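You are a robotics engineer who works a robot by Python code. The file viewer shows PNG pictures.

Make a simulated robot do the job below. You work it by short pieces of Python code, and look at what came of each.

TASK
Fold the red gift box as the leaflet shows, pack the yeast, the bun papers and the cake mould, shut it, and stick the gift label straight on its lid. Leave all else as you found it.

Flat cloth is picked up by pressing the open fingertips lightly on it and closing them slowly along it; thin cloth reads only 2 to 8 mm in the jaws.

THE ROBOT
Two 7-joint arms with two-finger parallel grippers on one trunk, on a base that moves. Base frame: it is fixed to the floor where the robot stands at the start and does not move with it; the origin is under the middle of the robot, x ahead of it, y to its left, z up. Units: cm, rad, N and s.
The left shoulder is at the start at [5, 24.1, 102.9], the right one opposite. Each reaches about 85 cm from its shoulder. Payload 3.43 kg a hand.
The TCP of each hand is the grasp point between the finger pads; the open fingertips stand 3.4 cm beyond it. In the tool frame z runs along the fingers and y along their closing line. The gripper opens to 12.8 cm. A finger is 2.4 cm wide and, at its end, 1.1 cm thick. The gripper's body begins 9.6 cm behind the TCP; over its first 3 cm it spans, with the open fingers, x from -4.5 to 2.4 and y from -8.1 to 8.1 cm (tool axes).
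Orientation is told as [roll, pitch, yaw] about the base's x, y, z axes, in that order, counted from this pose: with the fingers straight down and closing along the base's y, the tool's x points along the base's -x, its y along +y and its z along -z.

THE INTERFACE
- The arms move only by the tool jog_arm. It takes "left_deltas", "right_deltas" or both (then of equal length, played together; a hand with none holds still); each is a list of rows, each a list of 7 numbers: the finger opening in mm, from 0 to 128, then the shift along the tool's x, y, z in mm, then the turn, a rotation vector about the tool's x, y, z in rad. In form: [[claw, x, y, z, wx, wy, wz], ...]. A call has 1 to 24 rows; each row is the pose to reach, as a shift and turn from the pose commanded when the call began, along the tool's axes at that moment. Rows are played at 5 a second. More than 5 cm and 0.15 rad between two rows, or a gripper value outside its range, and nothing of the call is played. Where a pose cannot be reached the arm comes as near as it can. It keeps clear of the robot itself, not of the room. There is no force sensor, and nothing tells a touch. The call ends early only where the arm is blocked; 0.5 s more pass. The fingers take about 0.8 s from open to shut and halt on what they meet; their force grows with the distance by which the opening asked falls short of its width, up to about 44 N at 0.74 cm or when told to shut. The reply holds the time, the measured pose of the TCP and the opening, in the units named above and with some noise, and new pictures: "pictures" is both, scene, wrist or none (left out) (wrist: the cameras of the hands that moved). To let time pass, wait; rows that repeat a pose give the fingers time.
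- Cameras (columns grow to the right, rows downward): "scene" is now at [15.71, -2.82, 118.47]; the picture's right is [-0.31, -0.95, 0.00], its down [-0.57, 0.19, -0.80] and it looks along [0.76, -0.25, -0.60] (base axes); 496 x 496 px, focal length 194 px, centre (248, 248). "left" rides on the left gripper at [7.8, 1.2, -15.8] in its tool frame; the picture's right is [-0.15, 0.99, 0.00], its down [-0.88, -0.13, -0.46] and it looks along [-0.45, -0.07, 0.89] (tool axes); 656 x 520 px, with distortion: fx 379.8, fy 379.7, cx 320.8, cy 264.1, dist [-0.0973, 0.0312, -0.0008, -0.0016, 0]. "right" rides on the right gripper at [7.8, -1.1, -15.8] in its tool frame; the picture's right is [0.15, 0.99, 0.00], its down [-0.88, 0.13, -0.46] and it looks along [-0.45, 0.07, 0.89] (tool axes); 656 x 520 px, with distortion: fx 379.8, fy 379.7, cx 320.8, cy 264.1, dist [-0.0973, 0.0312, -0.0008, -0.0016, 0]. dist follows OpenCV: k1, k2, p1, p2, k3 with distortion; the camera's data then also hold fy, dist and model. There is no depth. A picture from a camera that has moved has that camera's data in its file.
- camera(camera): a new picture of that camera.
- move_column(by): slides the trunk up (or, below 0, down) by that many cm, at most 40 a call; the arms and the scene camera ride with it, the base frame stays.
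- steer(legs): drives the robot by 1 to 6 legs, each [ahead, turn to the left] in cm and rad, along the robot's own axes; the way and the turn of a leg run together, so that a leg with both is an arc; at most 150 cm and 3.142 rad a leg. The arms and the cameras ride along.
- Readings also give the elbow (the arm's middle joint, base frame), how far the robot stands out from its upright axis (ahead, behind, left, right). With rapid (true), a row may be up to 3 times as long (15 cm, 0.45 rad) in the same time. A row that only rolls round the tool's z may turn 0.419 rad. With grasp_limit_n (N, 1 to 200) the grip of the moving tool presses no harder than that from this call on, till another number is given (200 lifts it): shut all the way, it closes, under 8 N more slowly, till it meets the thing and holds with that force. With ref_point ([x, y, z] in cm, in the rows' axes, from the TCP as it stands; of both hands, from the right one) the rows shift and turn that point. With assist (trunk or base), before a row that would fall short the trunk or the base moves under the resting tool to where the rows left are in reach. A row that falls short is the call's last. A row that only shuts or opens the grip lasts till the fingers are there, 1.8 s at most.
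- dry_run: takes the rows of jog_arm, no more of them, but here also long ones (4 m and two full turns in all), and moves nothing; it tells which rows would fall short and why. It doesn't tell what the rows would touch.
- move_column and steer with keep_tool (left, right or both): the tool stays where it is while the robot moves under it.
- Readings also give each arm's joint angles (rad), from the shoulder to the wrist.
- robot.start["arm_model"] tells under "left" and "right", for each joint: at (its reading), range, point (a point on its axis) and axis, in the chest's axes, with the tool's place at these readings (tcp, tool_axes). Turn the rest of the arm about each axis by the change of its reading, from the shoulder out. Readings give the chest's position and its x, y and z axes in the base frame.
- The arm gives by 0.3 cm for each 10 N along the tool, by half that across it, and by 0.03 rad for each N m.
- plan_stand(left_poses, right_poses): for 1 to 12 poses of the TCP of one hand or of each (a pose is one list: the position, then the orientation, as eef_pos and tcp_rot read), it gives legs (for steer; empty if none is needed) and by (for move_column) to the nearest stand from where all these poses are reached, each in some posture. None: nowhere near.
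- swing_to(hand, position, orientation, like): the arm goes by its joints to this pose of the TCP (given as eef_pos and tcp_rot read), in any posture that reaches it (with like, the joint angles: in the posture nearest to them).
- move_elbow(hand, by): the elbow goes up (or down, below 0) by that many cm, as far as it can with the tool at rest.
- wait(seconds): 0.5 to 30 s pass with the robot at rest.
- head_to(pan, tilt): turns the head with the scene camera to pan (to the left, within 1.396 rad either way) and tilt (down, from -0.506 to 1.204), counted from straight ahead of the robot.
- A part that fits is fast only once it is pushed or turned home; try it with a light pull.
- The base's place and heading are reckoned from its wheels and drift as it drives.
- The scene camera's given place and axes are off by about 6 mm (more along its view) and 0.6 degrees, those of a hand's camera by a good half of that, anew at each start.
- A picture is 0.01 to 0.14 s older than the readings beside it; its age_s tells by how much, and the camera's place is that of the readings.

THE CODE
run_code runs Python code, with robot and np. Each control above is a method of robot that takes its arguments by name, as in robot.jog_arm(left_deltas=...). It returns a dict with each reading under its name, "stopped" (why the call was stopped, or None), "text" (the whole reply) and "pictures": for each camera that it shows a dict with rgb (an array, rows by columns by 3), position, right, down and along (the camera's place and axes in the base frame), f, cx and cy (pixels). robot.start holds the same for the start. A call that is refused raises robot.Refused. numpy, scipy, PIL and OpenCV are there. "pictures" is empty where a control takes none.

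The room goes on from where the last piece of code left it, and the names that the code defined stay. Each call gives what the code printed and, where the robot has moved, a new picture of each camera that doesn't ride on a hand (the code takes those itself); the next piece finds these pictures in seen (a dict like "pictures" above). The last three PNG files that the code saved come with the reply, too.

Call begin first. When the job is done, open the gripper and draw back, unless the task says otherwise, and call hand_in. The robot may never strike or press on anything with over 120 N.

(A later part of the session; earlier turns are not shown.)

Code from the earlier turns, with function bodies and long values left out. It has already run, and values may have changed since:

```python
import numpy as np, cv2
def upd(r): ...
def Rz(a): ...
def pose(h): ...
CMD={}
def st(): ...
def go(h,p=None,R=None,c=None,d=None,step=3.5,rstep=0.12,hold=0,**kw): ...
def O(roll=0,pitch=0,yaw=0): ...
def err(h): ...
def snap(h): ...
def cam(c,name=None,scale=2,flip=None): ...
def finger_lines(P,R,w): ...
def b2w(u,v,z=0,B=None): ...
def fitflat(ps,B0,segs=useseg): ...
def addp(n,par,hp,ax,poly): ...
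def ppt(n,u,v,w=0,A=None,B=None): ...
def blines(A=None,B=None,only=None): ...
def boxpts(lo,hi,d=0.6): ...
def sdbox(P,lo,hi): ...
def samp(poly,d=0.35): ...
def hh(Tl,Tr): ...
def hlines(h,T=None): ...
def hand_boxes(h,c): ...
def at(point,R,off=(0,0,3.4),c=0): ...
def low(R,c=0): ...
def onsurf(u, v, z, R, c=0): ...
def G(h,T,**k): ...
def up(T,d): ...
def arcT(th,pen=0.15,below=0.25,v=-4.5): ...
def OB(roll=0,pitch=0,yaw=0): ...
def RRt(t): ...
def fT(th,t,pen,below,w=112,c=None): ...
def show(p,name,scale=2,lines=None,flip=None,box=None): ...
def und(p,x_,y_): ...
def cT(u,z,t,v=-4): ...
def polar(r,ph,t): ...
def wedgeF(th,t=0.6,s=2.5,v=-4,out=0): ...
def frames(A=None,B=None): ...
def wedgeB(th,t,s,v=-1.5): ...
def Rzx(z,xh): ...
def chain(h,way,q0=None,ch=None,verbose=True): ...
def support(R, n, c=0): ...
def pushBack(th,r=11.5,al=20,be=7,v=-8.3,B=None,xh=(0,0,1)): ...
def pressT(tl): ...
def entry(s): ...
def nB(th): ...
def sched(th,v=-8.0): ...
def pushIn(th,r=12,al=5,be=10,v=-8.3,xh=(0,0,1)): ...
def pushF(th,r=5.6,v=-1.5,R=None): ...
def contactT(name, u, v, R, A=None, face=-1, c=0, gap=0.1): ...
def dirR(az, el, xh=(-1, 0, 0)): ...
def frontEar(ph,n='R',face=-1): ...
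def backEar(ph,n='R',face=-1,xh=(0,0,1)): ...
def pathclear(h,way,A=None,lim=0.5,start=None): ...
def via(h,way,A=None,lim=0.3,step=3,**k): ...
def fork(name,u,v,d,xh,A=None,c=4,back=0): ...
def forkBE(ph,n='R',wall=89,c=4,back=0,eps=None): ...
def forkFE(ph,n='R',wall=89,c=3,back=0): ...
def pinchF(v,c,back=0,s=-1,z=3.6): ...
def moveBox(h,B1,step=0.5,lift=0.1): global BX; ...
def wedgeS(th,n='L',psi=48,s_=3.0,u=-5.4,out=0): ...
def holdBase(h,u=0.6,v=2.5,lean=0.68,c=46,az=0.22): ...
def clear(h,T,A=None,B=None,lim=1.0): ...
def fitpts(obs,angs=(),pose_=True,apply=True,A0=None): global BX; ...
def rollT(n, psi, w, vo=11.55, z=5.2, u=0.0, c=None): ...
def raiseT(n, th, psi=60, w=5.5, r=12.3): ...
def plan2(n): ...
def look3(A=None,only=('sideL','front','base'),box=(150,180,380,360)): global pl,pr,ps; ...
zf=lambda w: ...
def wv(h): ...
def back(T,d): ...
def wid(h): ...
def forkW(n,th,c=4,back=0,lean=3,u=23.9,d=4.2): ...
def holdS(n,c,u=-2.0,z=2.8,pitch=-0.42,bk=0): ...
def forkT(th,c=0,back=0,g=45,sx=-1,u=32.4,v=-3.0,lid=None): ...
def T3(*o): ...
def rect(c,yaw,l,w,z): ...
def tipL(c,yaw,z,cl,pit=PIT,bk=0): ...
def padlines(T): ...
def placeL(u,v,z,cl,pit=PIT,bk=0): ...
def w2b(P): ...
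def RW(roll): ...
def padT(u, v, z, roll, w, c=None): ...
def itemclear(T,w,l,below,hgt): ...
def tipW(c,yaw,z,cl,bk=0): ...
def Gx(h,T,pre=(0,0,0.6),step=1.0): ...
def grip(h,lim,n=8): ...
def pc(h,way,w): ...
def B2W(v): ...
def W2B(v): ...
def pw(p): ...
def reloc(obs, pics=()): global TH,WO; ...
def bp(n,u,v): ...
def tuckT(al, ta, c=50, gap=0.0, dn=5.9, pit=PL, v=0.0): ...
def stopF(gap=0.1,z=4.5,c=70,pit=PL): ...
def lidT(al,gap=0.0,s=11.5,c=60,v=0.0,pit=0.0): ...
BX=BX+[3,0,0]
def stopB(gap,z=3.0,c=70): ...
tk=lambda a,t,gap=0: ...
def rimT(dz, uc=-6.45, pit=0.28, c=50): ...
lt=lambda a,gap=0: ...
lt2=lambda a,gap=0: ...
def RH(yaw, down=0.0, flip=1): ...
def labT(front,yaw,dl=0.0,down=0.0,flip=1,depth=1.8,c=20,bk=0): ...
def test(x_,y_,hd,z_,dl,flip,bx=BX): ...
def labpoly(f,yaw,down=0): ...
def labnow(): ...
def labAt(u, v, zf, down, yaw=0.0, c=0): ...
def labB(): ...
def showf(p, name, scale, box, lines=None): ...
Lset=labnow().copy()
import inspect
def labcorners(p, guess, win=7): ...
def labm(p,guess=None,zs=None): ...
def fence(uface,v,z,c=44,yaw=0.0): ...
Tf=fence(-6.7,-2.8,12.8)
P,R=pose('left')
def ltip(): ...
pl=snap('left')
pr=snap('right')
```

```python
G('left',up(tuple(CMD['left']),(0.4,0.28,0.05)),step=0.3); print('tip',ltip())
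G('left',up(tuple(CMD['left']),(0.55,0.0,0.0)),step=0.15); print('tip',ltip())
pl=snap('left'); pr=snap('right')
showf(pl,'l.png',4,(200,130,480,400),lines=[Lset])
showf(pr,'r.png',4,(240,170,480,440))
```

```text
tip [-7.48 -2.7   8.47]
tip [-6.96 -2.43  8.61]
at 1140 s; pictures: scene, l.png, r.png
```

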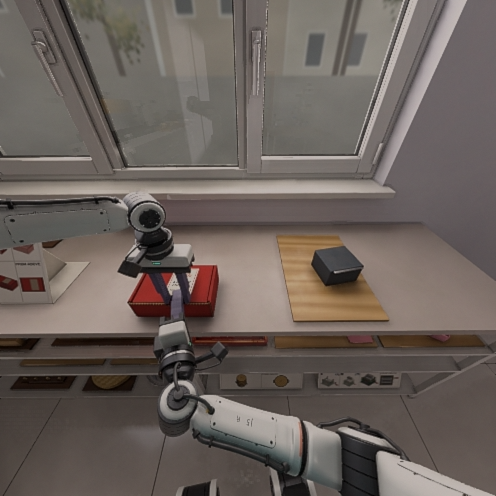

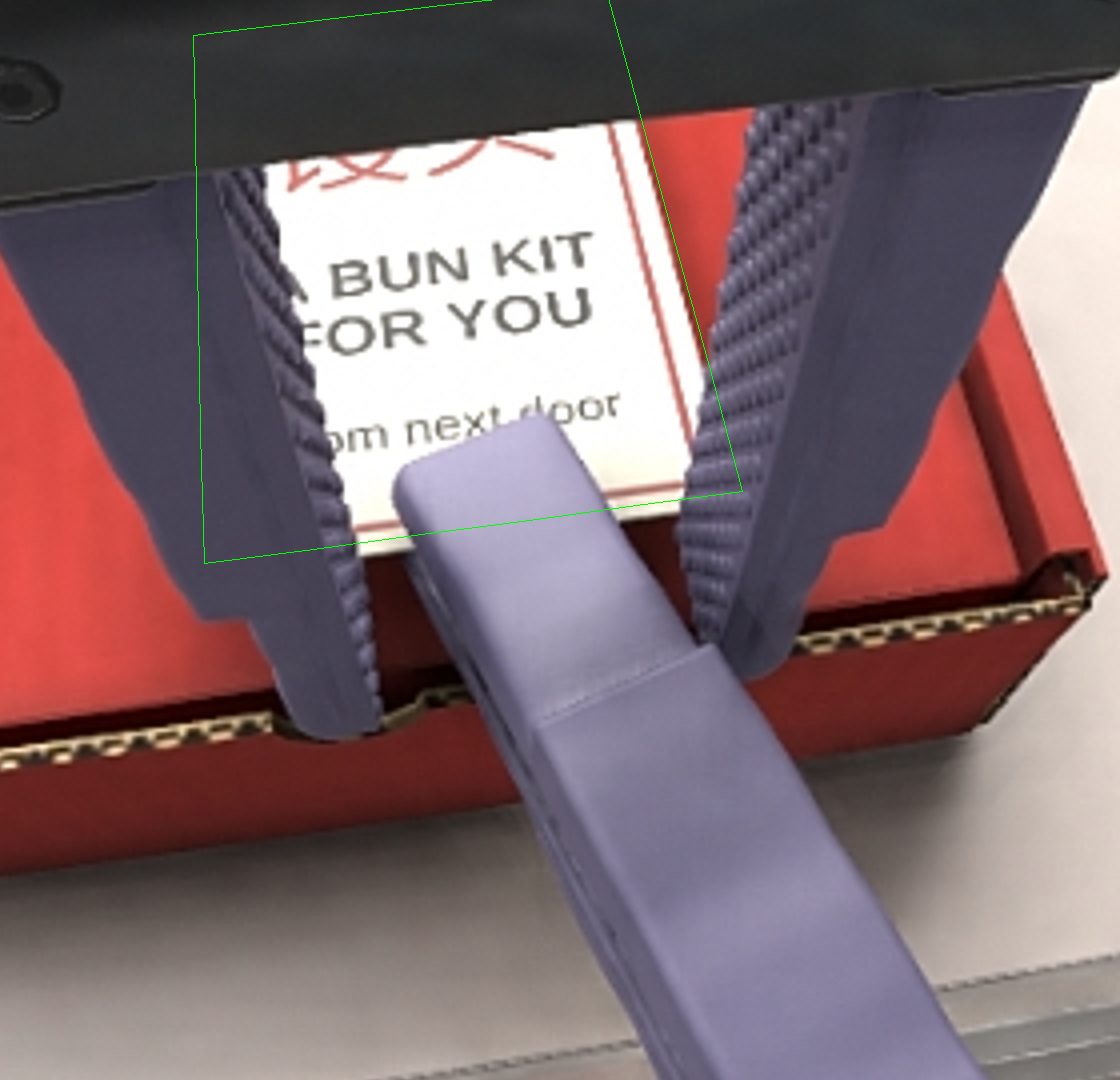

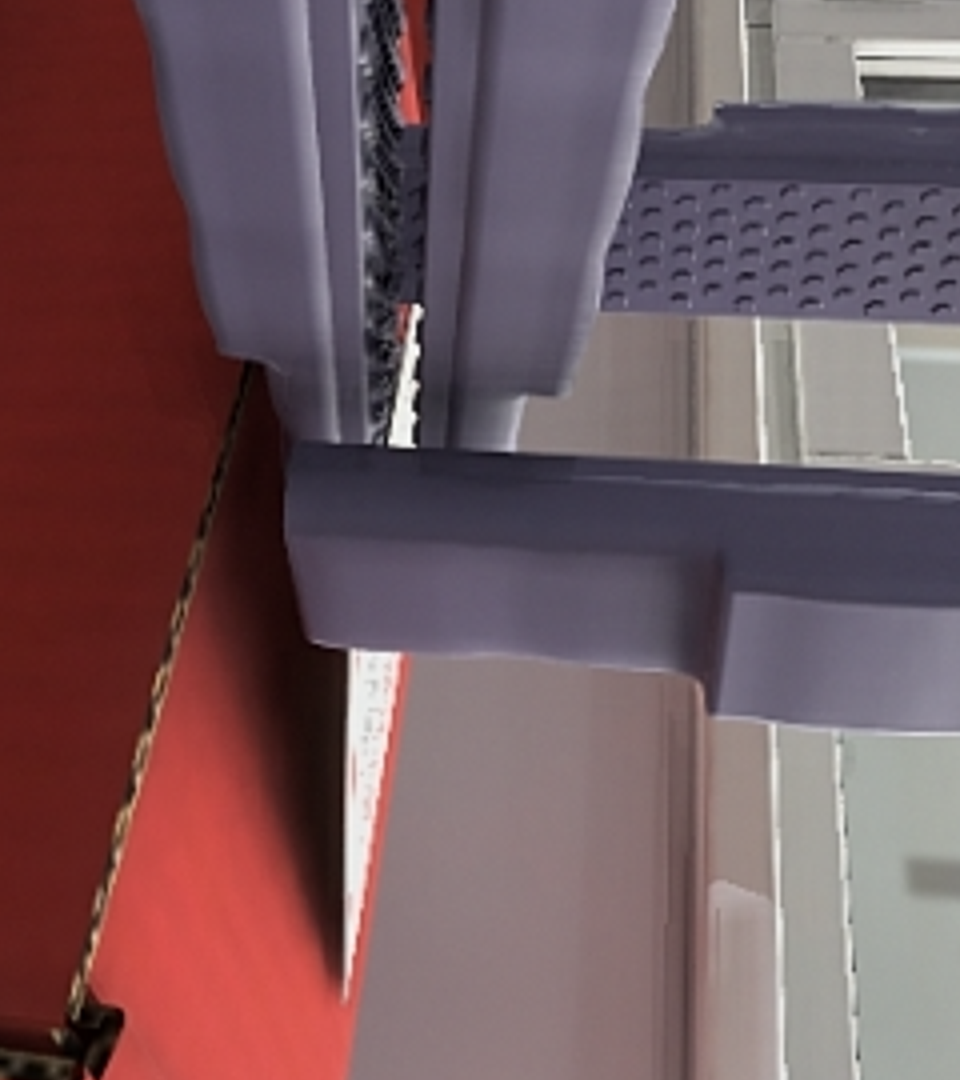

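```python
G('left',up(tuple(CMD['left']),(0.15,-0.1,-0.1)),step=0.1); print('tip',ltip())
T=tuple(CMD['right']); G('right',up(T,Rz(BX[2])@np.array([-1.0,0,0])),step=0.2)
pl=snap('left'); pr=snap('right')
showf(pl,'l.png',4,(200,130,480,400),lines=[Lset])
showf(pr,'r.png',4,(240,170,480,440))
```

```text
tip [-6.9  -2.81  8.36]
at 1143 s; pictures: scene, l.png, r.png
```

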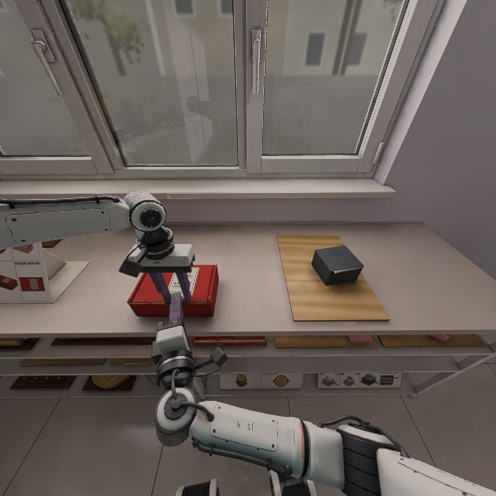

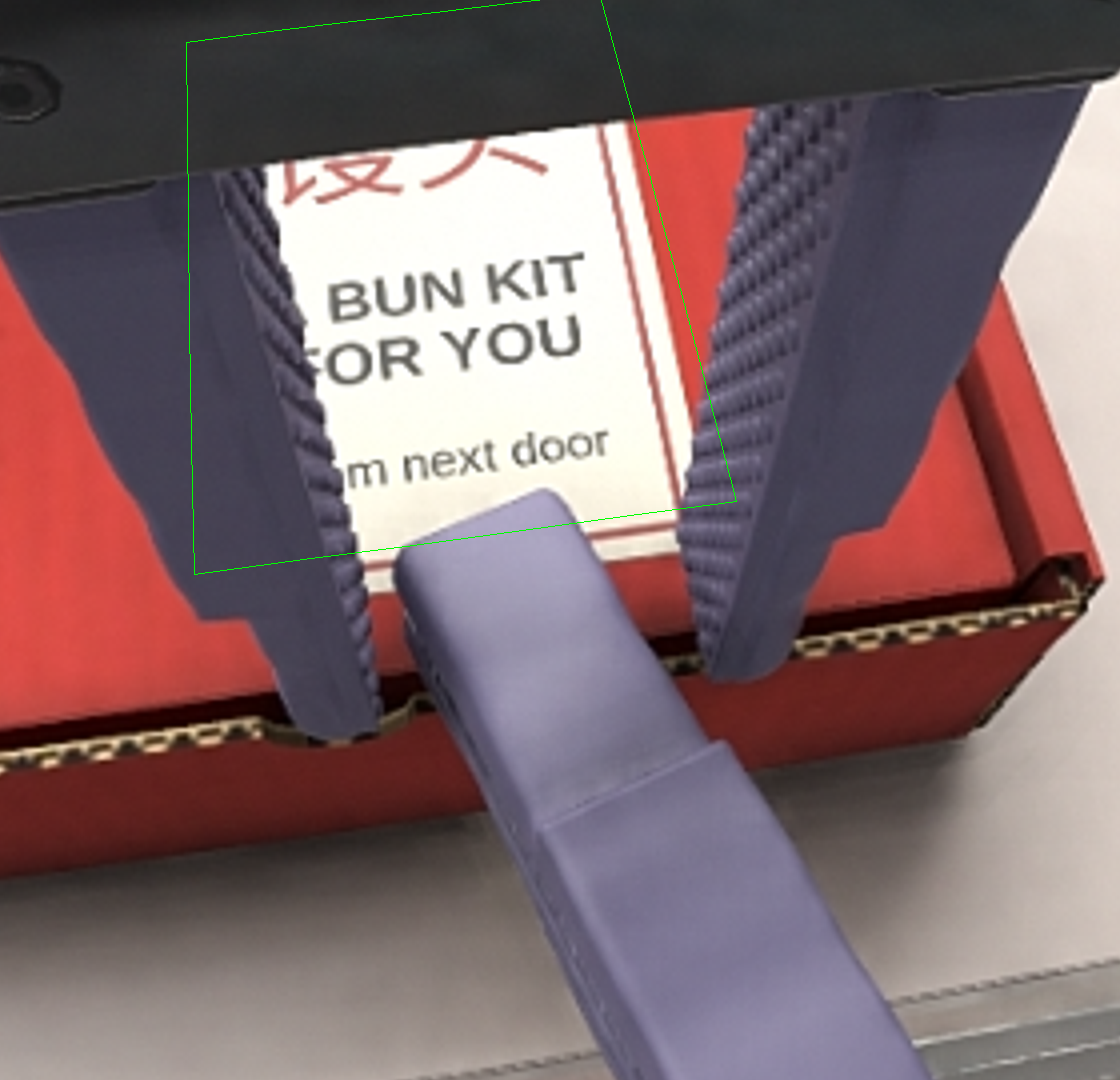

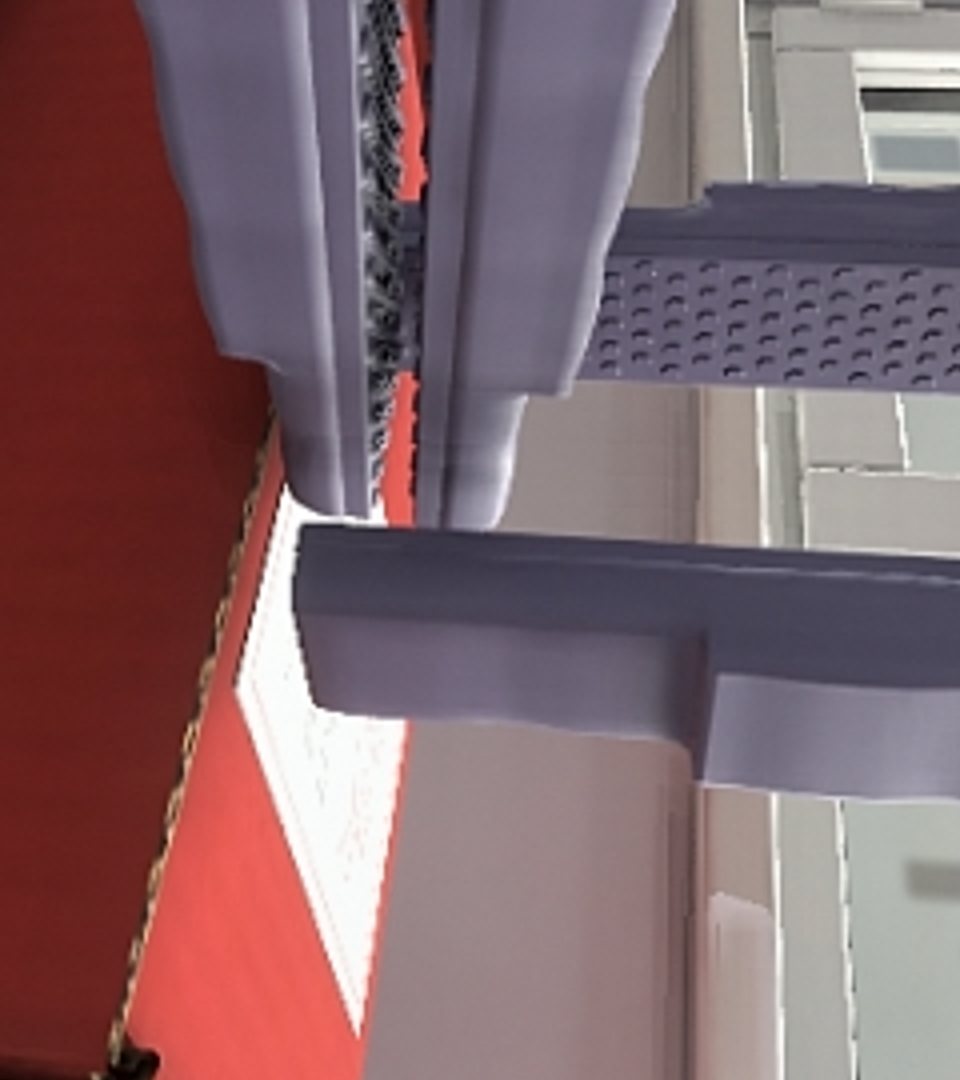

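```python
T=tuple(CMD['right']); G('right',up(T,Rz(BX[2])@np.array([-4.0,-0.9,0.5])),step=0.8)
G('left',up(tuple(CMD['left']),4.0),step=1.0)
G('left',(np.array([64.5,31.0,96.0]),O(0,-0.1,0),128),step=2.0); robot.wait(seconds=1.0)
pl=snap('left'); pr=snap('right')
def zl(u): return 7.6+(u+4.8)*0.021
def labflat(u0=0.0,v0=-2.0,yaw=0.0):
    c=[(-5.73,3.8),(5.73,3.8),(5.73,-3.8),(-5.73,-3.8),(-5.73,3.8)]
    out=[]
    for a,b in c:
        u=u0+a*np.cos(yaw)-b*np.sin(yaw); v=v0+a*np.sin(yaw)+b*np.cos(yaw); out.append(b2w(u,v,zl(u)))
    return np.array(out)
LF=labflat()
P2=labm(pl,LF)
showf(pl,'l.png',3.5,(150,210,510,450),lines=[LF]+blines(only=['lid']))
showf(pr,'r.png',3,(200,130,480,500))
st()
```

```text
corners [[-5.59, 1.88], [5.91, 1.89], [5.93, -5.78], [-5.58, -5.77]] centre [ 0.17 -1.94  7.7 ] yaw long -0.0 yaw short 0.11 size [11.51  7.66]
left p [64.24 31.08 95.88] err [-0.26  0.08 -0.12] rerr [0.001, 0.002, 0.004] w 12.81 elb [ 39.41  50.56 121.46] q [ 1.91  0.5  -1.85  1.49  1.81 -1.42  0.79]
right p [55.67 28.44 83.93] err [ 0.15  0.04 -0.05] rerr [-0.001, -0.001, -0.0] w 0.42 elb [32.34 -8.57 83.7 ] q [ 0.33 -0.06 -1.36  1.62 -1.08 -1.28 -0.18]
chest [ 13.96   8.87 112.63] t 1149.7
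at 1150 s; pictures: scene, l.png, r.png
```

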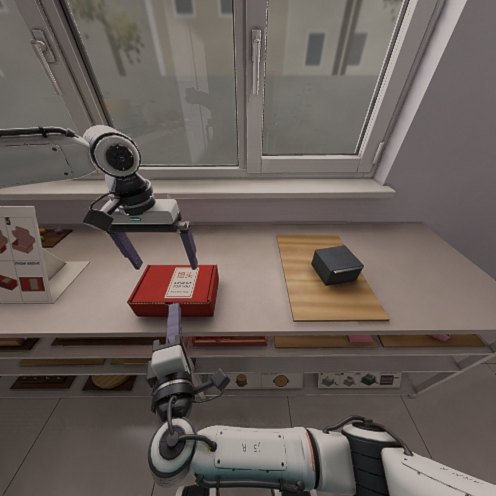

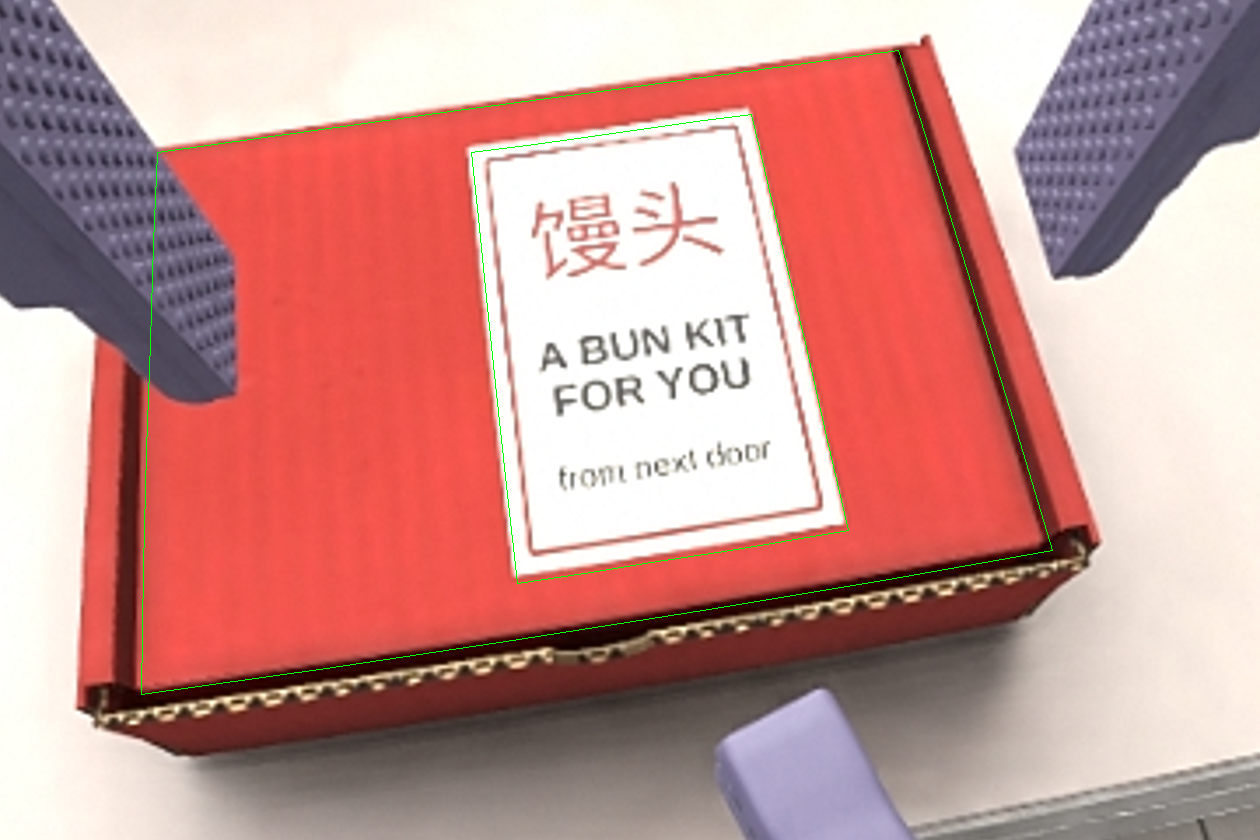

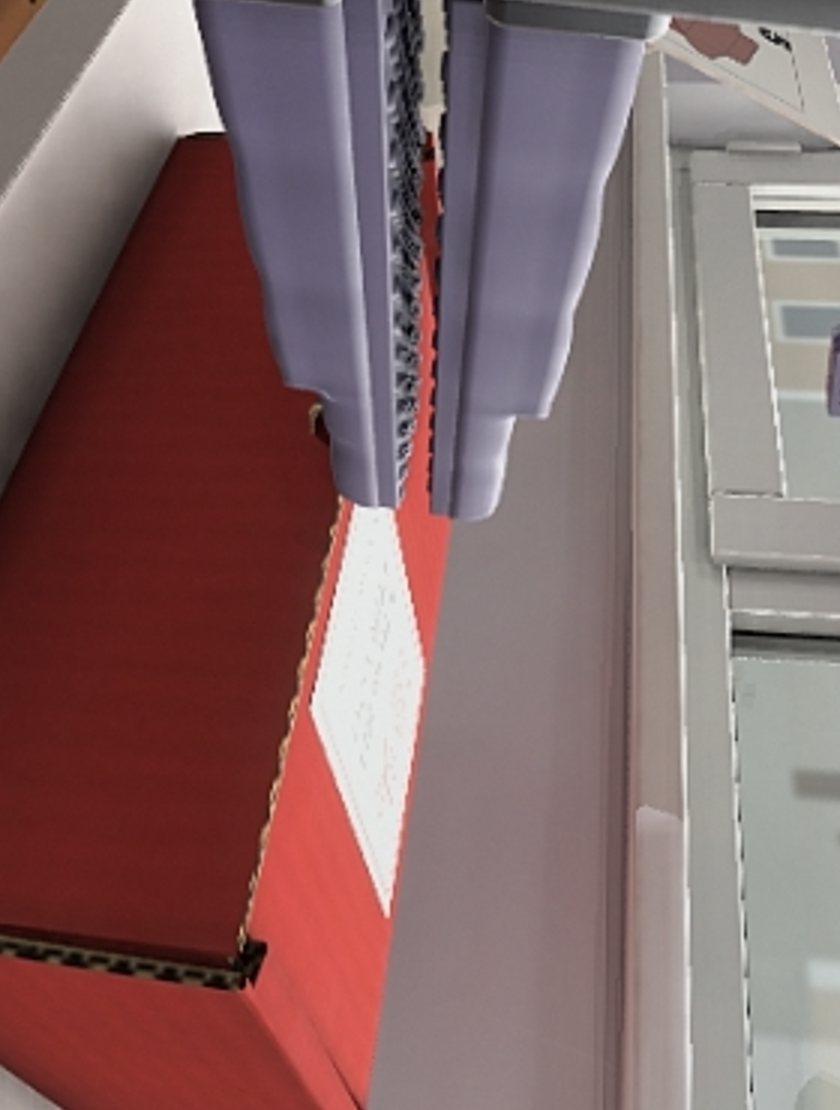

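```python
G('left',(CMD['left'][0],CMD['left'][1],0)); robot.wait(seconds=2.0); upd(robot.wait(seconds=0.5)); st()
def press(u,v,depth=0.35,c=0,hold=1.0,verbose=True):
    R=OB(0,0.02,0)
    T=onsurf(u,v,zl(u)+1.5,R,c); G('left',T,step=1.5)
    T=onsurf(u,v,zl(u)+0.6,R,c); G('left',T,step=0.4); e=err('left')
    T=up(T,-np.clip(e,-0.4,0.4))
    out=[]
    for d in np.arange(0.3,0.6+depth+1e-6,0.15):
        G('left',up(T,-d),step=0.15); out.append((round(0.6-d,2),round(float(ltip()[2]-zl(u)),2),round(float(err('left')[2]-e[2]),2)))
    upd(robot.wait(seconds=hold)); 
    print((u,v),'tip',ltip(),'steps',out if verbose else out[-1])
    return T
Tp=press(0.1,-1.95,0.3)
pr=snap('right'); showf(pr,'r.png',3,(200,130,560,500))
pl=snap('left'); show(pl,'l.png',1.6,lines=[LF])
```

```text
left p [64.25 31.07 95.88] err [-0.25  0.07 -0.12] rerr [0.001, 0.002, 0.004] w 1.11 elb [ 39.41  50.56 121.46] q [ 1.91  0.5  -1.85  1.49  1.81 -1.42  0.79]
right p [55.67 28.44 83.93] err [ 0.15  0.04 -0.05] rerr [-0.001, -0.001, -0.0] w 0.42 elb [32.34 -8.57 83.7 ] q [ 0.33 -0.06 -1.36  1.62 -1.08 -1.28 -0.18]
chest [ 13.96   8.87 112.63] t 1157.7
(0.1, -1.95) tip [ 0.09 -2.33  7.68] steps [(np.float64(0.3), 0.31, -0.02), (np.float64(0.15), 0.15, -0.03), (np.float64(0.0), 0.05, 0.02), (np.float64(-0.15), -0.01, 0.11), (np.float64(-0.3), -0.02, 0.25)]
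at 1167 s; pictures: scene, r.png, l.png
```

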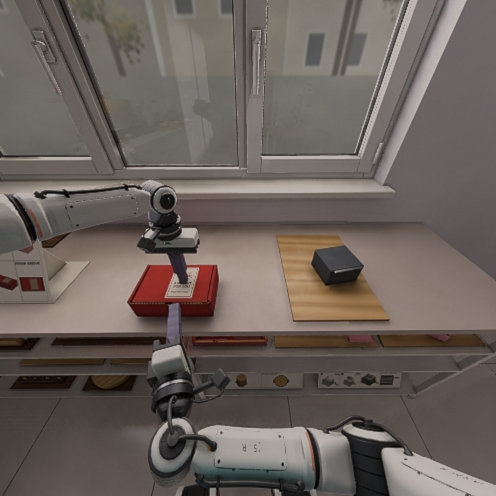

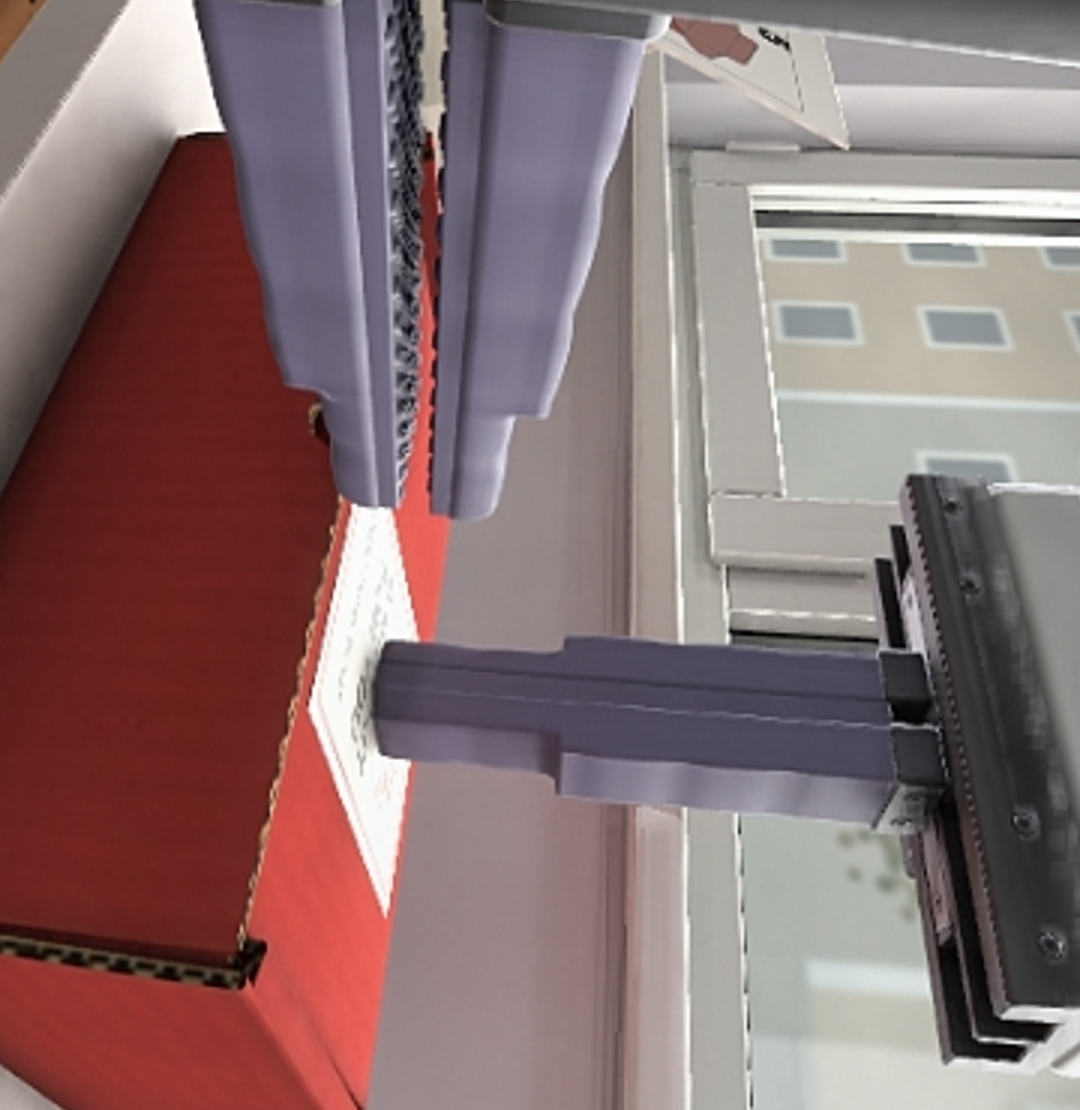

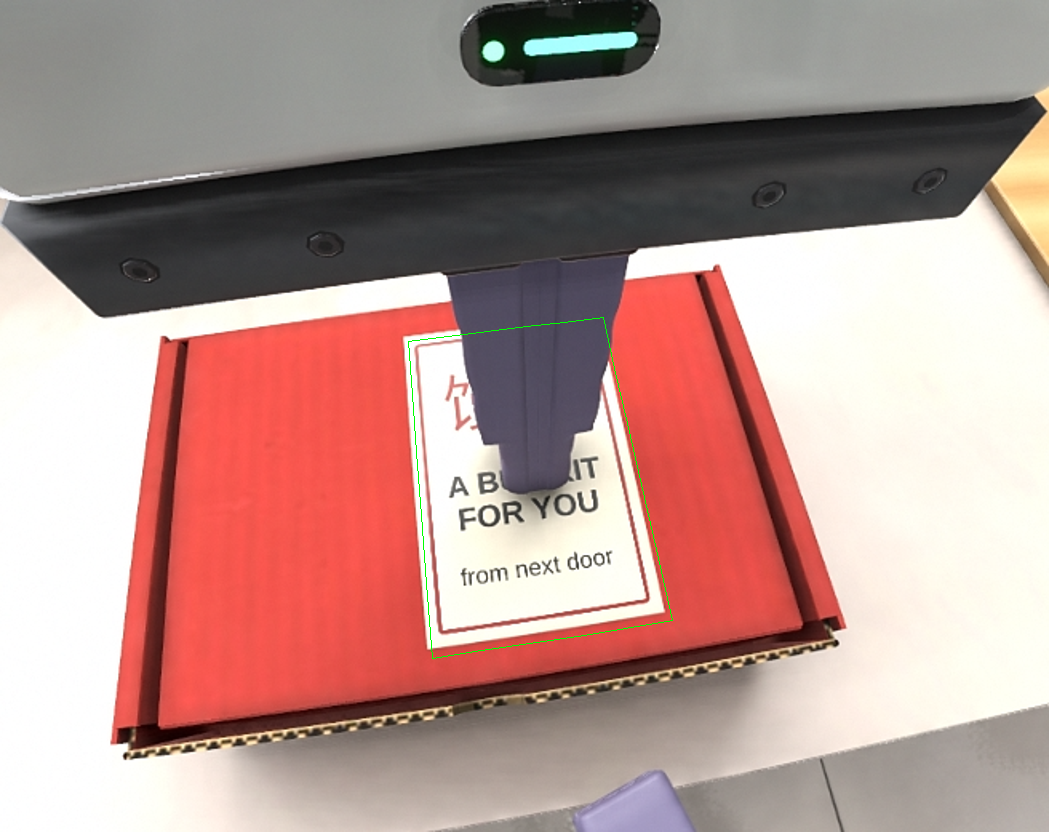

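```python
G('left',up(tuple(CMD['left']),-0.1),step=0.1); upd(robot.wait(seconds=1.5))
G('left',up(tuple(CMD['left']),1.8),step=0.6)
def press2(u,v,depth=0.38,hold=1.0):
    R=OB(0,0.02,0)
    G('left',onsurf(u,v,zl(u)+1.4,R,0),step=1.5)
    T=onsurf(u,v,zl(u)+0.6,R,0); G('left',T,step=0.4); e=np.clip(err('left'),-0.4,0.4)
    T=up(T,-e)
    G('left',up(T,-0.6-depth),step=0.2); upd(robot.wait(seconds=hold))
    t=ltip(); print((u,v),'tip',t,'sink',round(float(t[2]-zl(u)),2),'give',round(float(err('left')[2]-e[2]),2))
    G('left',up(T,0.8),step=0.5)
for u,v in [(2.3,-1.95),(4.5,-1.95),(4.5,0.5),(4.5,-4.4),(2.3,-4.4),(2.3,0.5),(0.15,0.5),(0.15,-4.4)]:
    press2(u,v)
pl=snap('left'); show(pl,'l.png',1.6,lines=[LF])
```

```text
(2.3, -1.95) tip [ 2.2  -1.74  7.7 ] sink -0.05 give 0.31
(4.5, -1.95) tip [ 4.54 -1.88  7.78] sink -0.02 give 0.34
(4.5, 0.5) tip [4.52 0.35 7.73] sink -0.07 give 0.29
(4.5, -4.4) tip [ 4.55 -4.52  7.88] sink 0.08 give 0.44
(2.3, -4.4) tip [ 2.25 -4.45  7.72] sink -0.03 give 0.33
(2.3, 0.5) tip [2.36 0.48 7.69] sink -0.06 give 0.3
(0.15, 0.5) tip [0.13 0.64 7.73] sink 0.03 give 0.38
(0.15, -4.4) tip [ 0.22 -4.41  7.61] sink -0.09 give 0.26
at 1212 s; pictures: scene, l.png
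```

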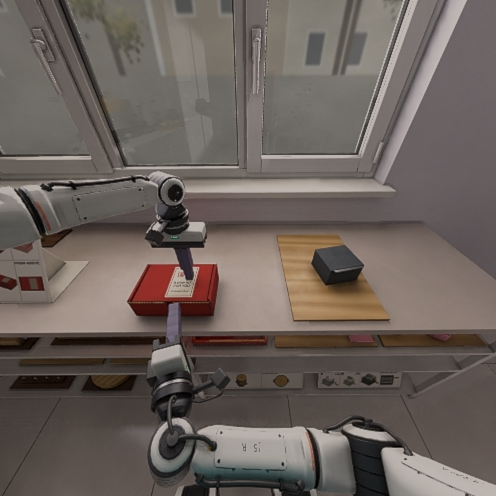

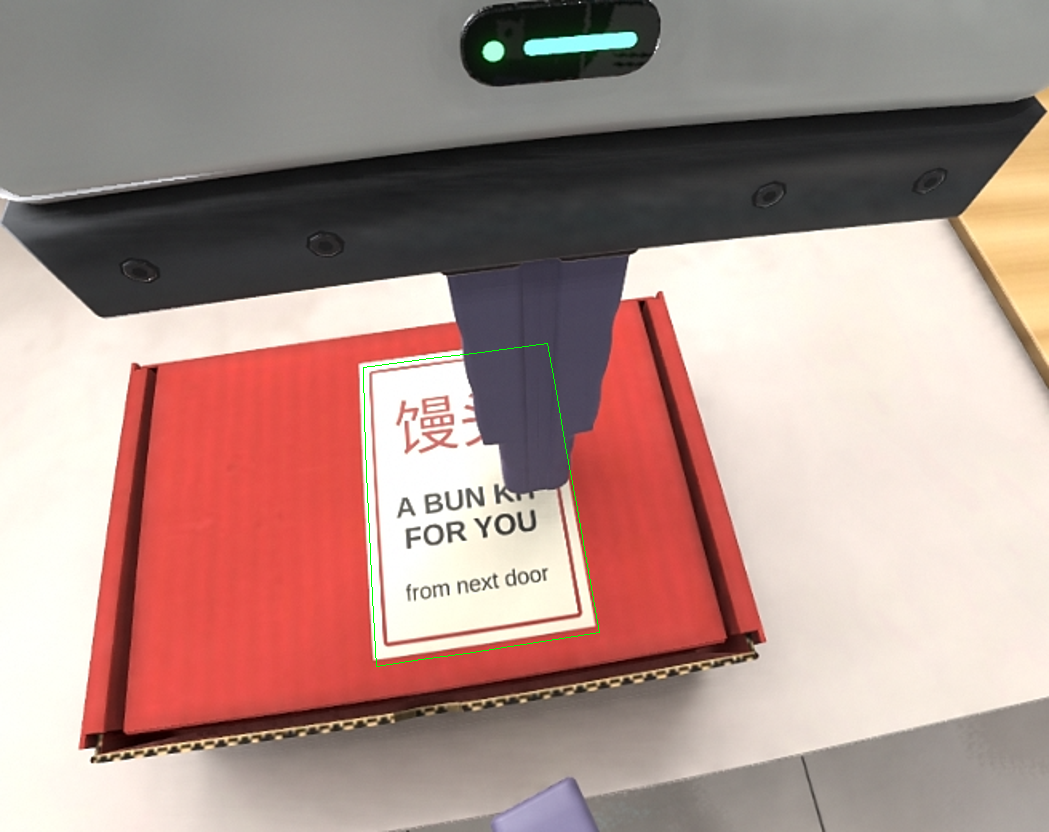

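```python
for u,v in [(-2.0,-4.4),(-2.0,-1.95),(-2.0,0.5),(-4.2,0.5),(-4.2,-1.95),(-4.2,-4.4)]:
    press2(u,v)
G('left',up(tuple(CMD['left']),3.0),step=1.0)
G('left',(np.array([64.5,31.0,96.0]),O(0,-0.1,0),128),step=2.0); robot.wait(seconds=2.5)
pl=snap('left'); pr=snap('right')
P3=labm(pl,LF)
showf(pl,'l.png',3.5,(150,210,510,450))
showf(pr,'r.png',3,(100,130,480,520))
```

```text
(-2.0, -4.4) tip [-2.02 -4.44  7.55] sink -0.11 give 0.25
(-2.0, -1.95) tip [-2.09 -1.93  7.51] sink -0.15 give 0.21
(-2.0, 0.5) tip [-1.91  0.41  7.57] sink -0.09 give 0.27
(-4.2, 0.5) tip [-4.18  0.39  7.59] sink -0.02 give 0.33
(-4.2, -1.95) tip [-4.15 -2.1   7.51] sink -0.1 give 0.25
(-4.2, -4.4) tip [-4.22 -4.41  7.58] sink -0.03 give 0.32
corners [[-5.49, 1.75], [5.96, 1.82], [6.02, -5.82], [-5.45, -5.85]] centre [ 0.26 -2.02  7.7 ] yaw long 0.25 yaw short 0.38 size [11.46  7.62]
at 1248 s; pictures: scene, l.png, r.png
```

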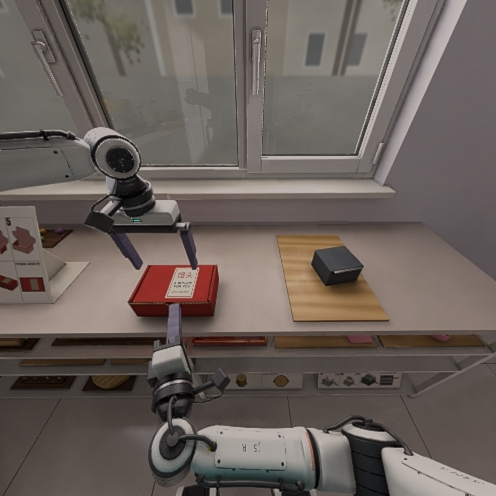

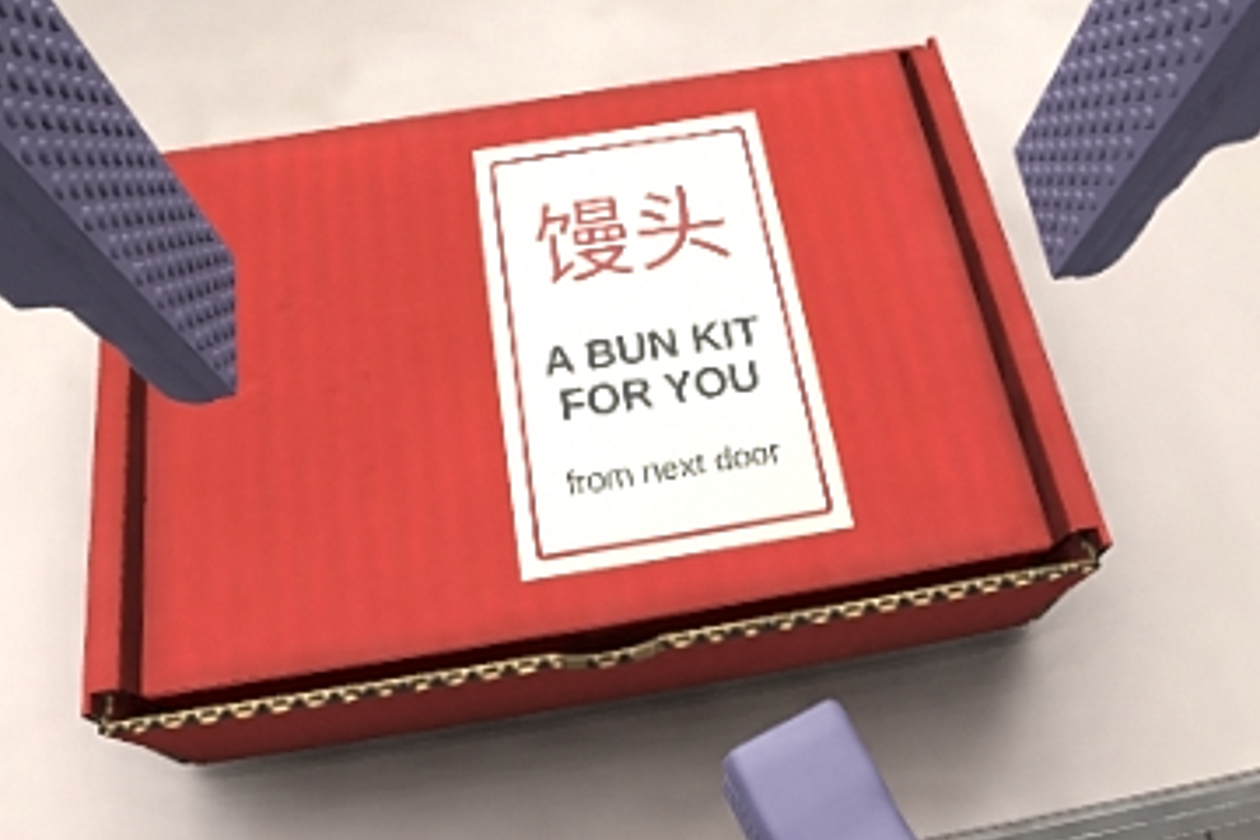

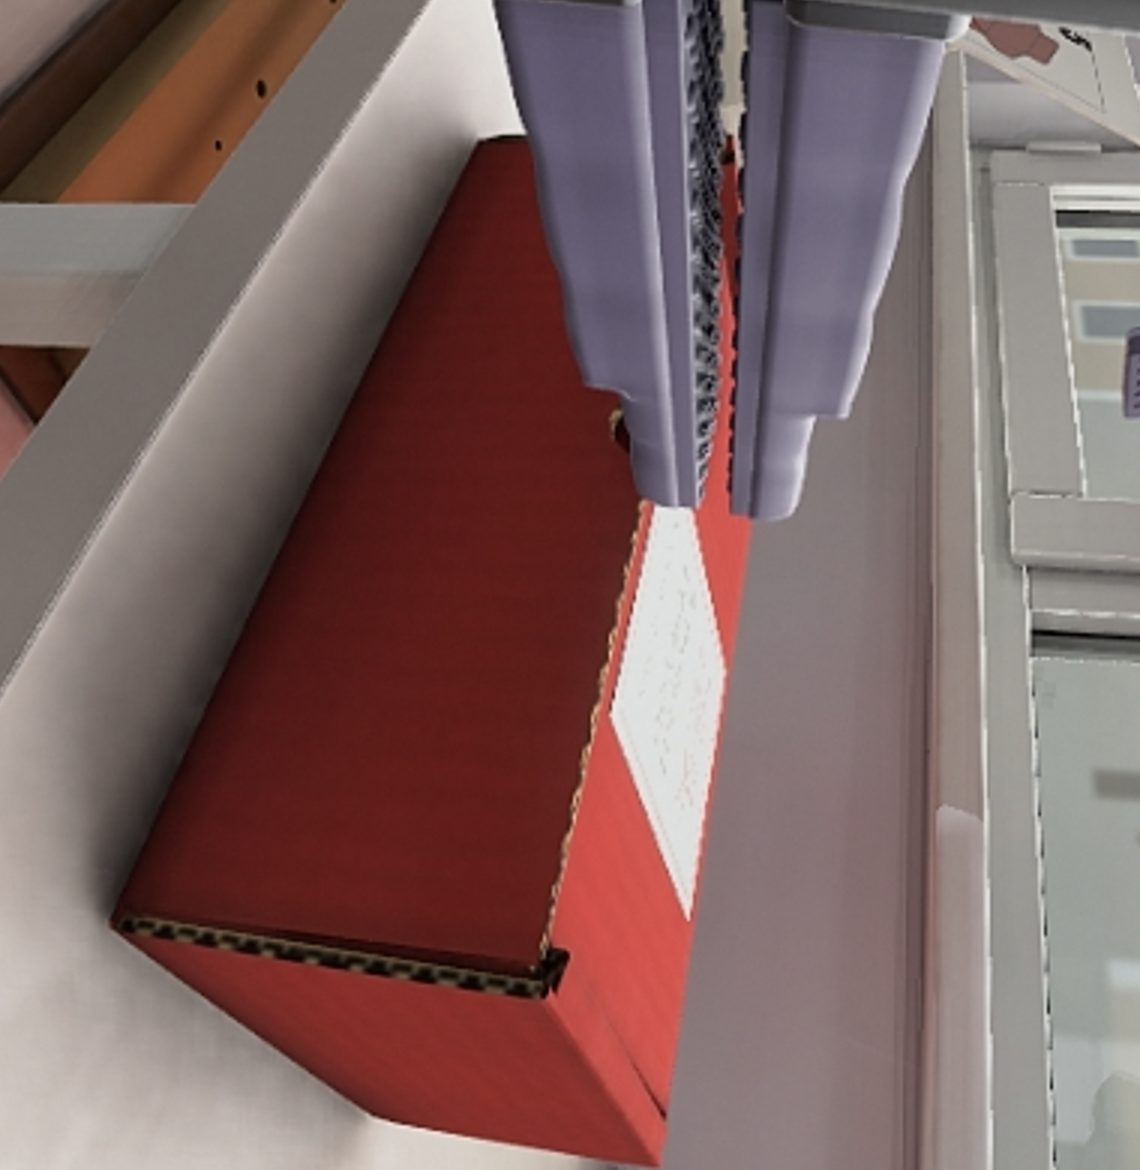

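```python
print([np.round([w2b(p) for p in L],2).tolist() for L in blines(only=['front'])])
P,R=pose('right'); R=CMD['right'][1]
cs=np.array([[a,b,3.4] for a in (-1.2,1.2) for b in (-1.3,1.3)])
print(np.round([w2b(P+R@c) for c in cs],2))
def rstop(u,v,z):
    Rr=CMD['right'][1]; c=np.array([Rz(-BX[2])@Rr@c for c in cs]); um=c[:,0].max(); m=c.mean(0)
    return (b2w(u-um,v-m[1],z-m[2]),Rr,4)
Ts=rstop(-8.9,-3.4,5.8); print(np.round(Ts[0],2), clear('right',Ts,lim=2))
G('right',Ts,step=0.8); st()
P,R=pose('right'); print(np.round([w2b(P+R@c) for c in cs],2))
pl=snap('left'); pr=snap('right')
showf(pl,'l.png',3.5,(150,210,510,500))
showf(pr,'r.png',3,(100,130,520,520))
```

```text
[[[-7.1, -11.05, 0.1], [-7.52, -11.05, 7.69], [-7.52, -1.1, 7.69], [-7.46, -0.0, 6.64], [-7.52, 1.1, 7.69], [-7.52, 11.05, 7.69], [-7.1, 11.05, 0.1], [-7.1, -11.05, 0.1]]]
[[-10.16  -1.68  10.86]
 [-10.48  -1.69   8.28]
 [ -9.45  -3.97  10.78]
 [ -9.78  -3.98   8.2 ]]
[56.11 27.9  80.21] {'front': ('f-', 1.32), 'lid': ('f-', 1.91), 'tuck': ('f-', 1.86)}
left p [64.46 31.05 95.82] err [-0.04  0.05 -0.18] rerr [-0.004, -0.003, 0.004] w 12.82 elb [ 39.47  51.02 121.07] q [ 1.89  0.5  -1.84  1.5   1.78 -1.42  0.8 ]
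right p [56.14 27.91 80.03] err [ 0.03  0.01 -0.18] rerr [0.001, -0.002, 0.003] w 0.42 elb [32.27 -9.36 83.44] q [ 0.32 -0.04 -1.37  1.51 -1.12 -1.23 -0.05]
chest [ 13.96   8.94 112.84] t 1249.5
[[-9.59 -2.23  6.96]
 [-9.91 -2.23  4.38]
 [-8.88 -4.52  6.87]
 [-9.2  -4.52  4.29]]
at 1251 s; pictures: scene, l.png, r.png
```

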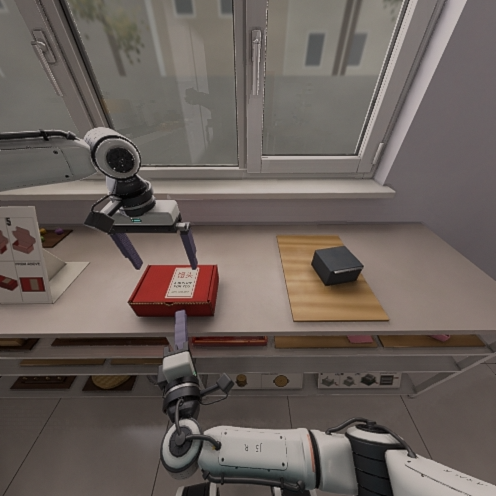

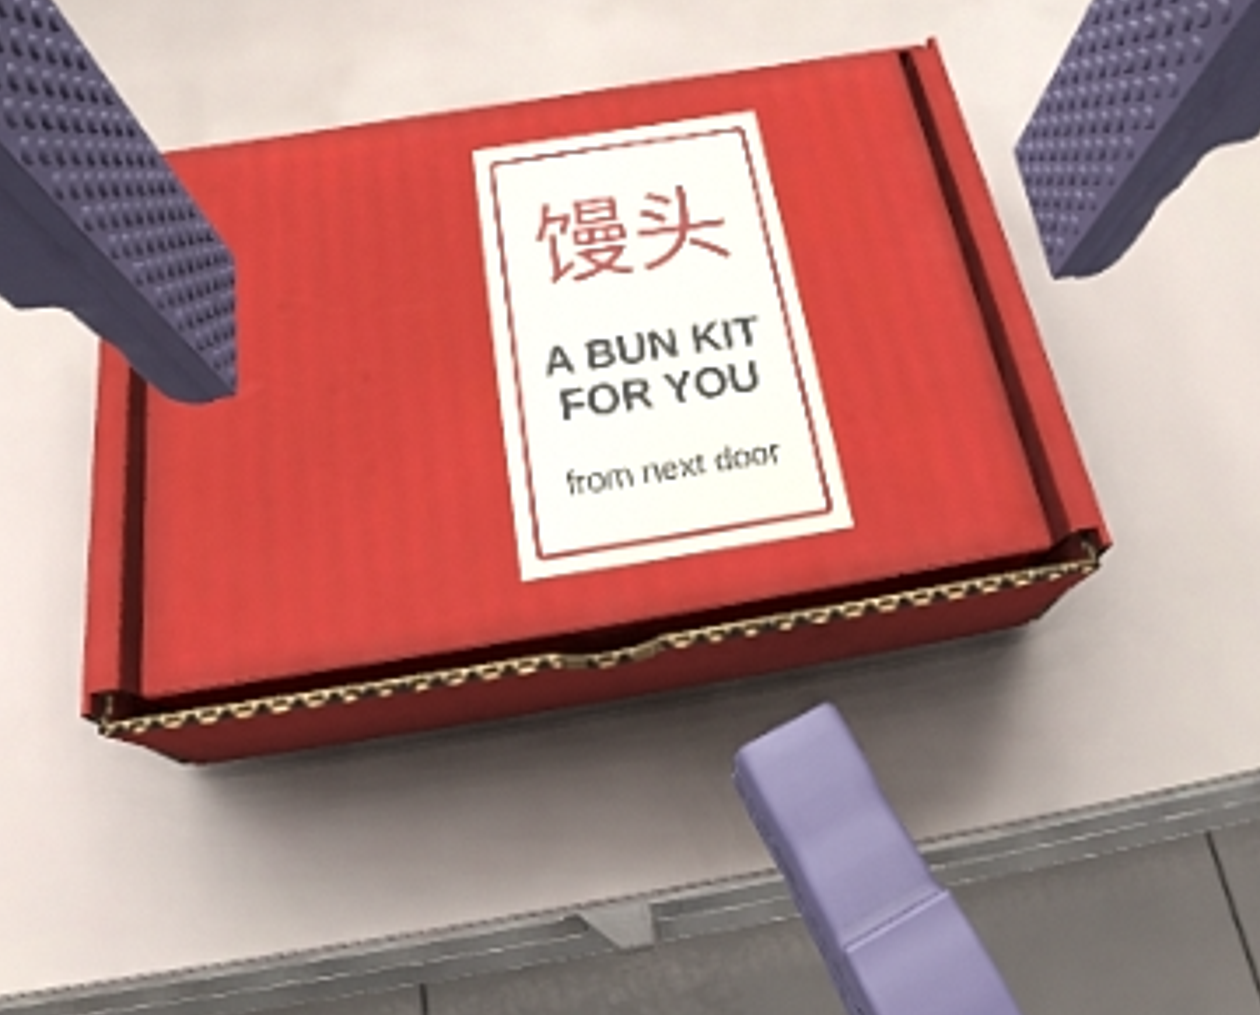

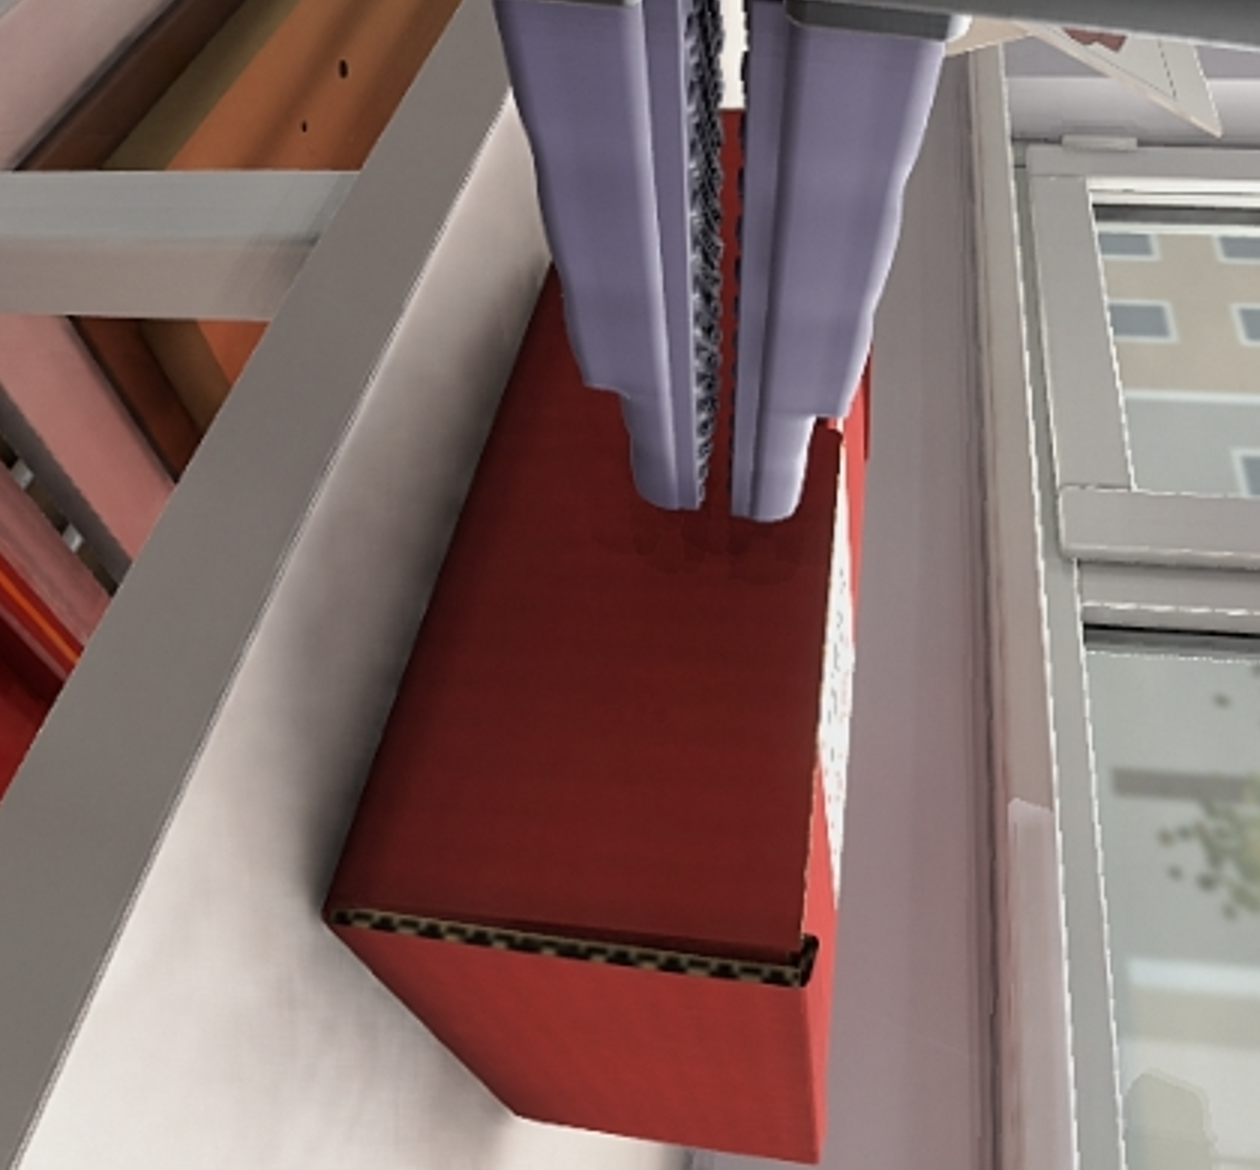

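```python
G('left',(CMD['left'][0],CMD['left'][1],0)); upd(robot.wait(seconds=3.0))
Rv=OB(0,0.02,0); u,v=1.0,-3.0
G('left',onsurf(u,v,zl(u)+1.4,Rv,0),step=1.5)
T=onsurf(u,v,zl(u)+0.6,Rv,0); G('left',T,step=0.4); e0=np.clip(err('left'),-0.4,0.4); T=up(T,-e0)
G('left',up(T,-0.95),step=0.2); print(ltip(),err('left')-e0)
pl0=snap('left')
for d in (1.0,0.35,0.3):
    G('right',up(tuple(CMD['right']),Rz(BX[2])@np.array([d,0,0])),step=0.2)
    P,R=pose('right'); print(np.round(w2b(P+R@cs[3]),2),np.round(w2b(P+R@cs[2]),2),err('right'),ltip())
pl=snap('left'); pr=snap('right')
showf(pl0,'l0.png',2.4,(40,130,600,520))
showf(pl,'l.png',2.4,(40,130,600,520))
showf(pr,'r.png',3,(100,130,520,520))
```

```text
[ 0.95 -3.04  7.7 ] [-0.06 -0.04  0.3 ]
[-8.21 -4.35  4.51] [-7.89 -4.34  7.09] [0.01 0.18 0.03] [ 0.95 -3.04  7.69]
[-7.92 -4.49  4.65] [-7.6  -4.48  7.23] [-0.05  0.05  0.17] [ 0.95 -3.04  7.69]
[-7.57 -4.56  4.71] [-7.25 -4.55  7.29] [ 0.   -0.03  0.23] [ 0.98 -3.03  7.69]
at 1269 s; pictures: scene, l0.png, l.png, r.png
```

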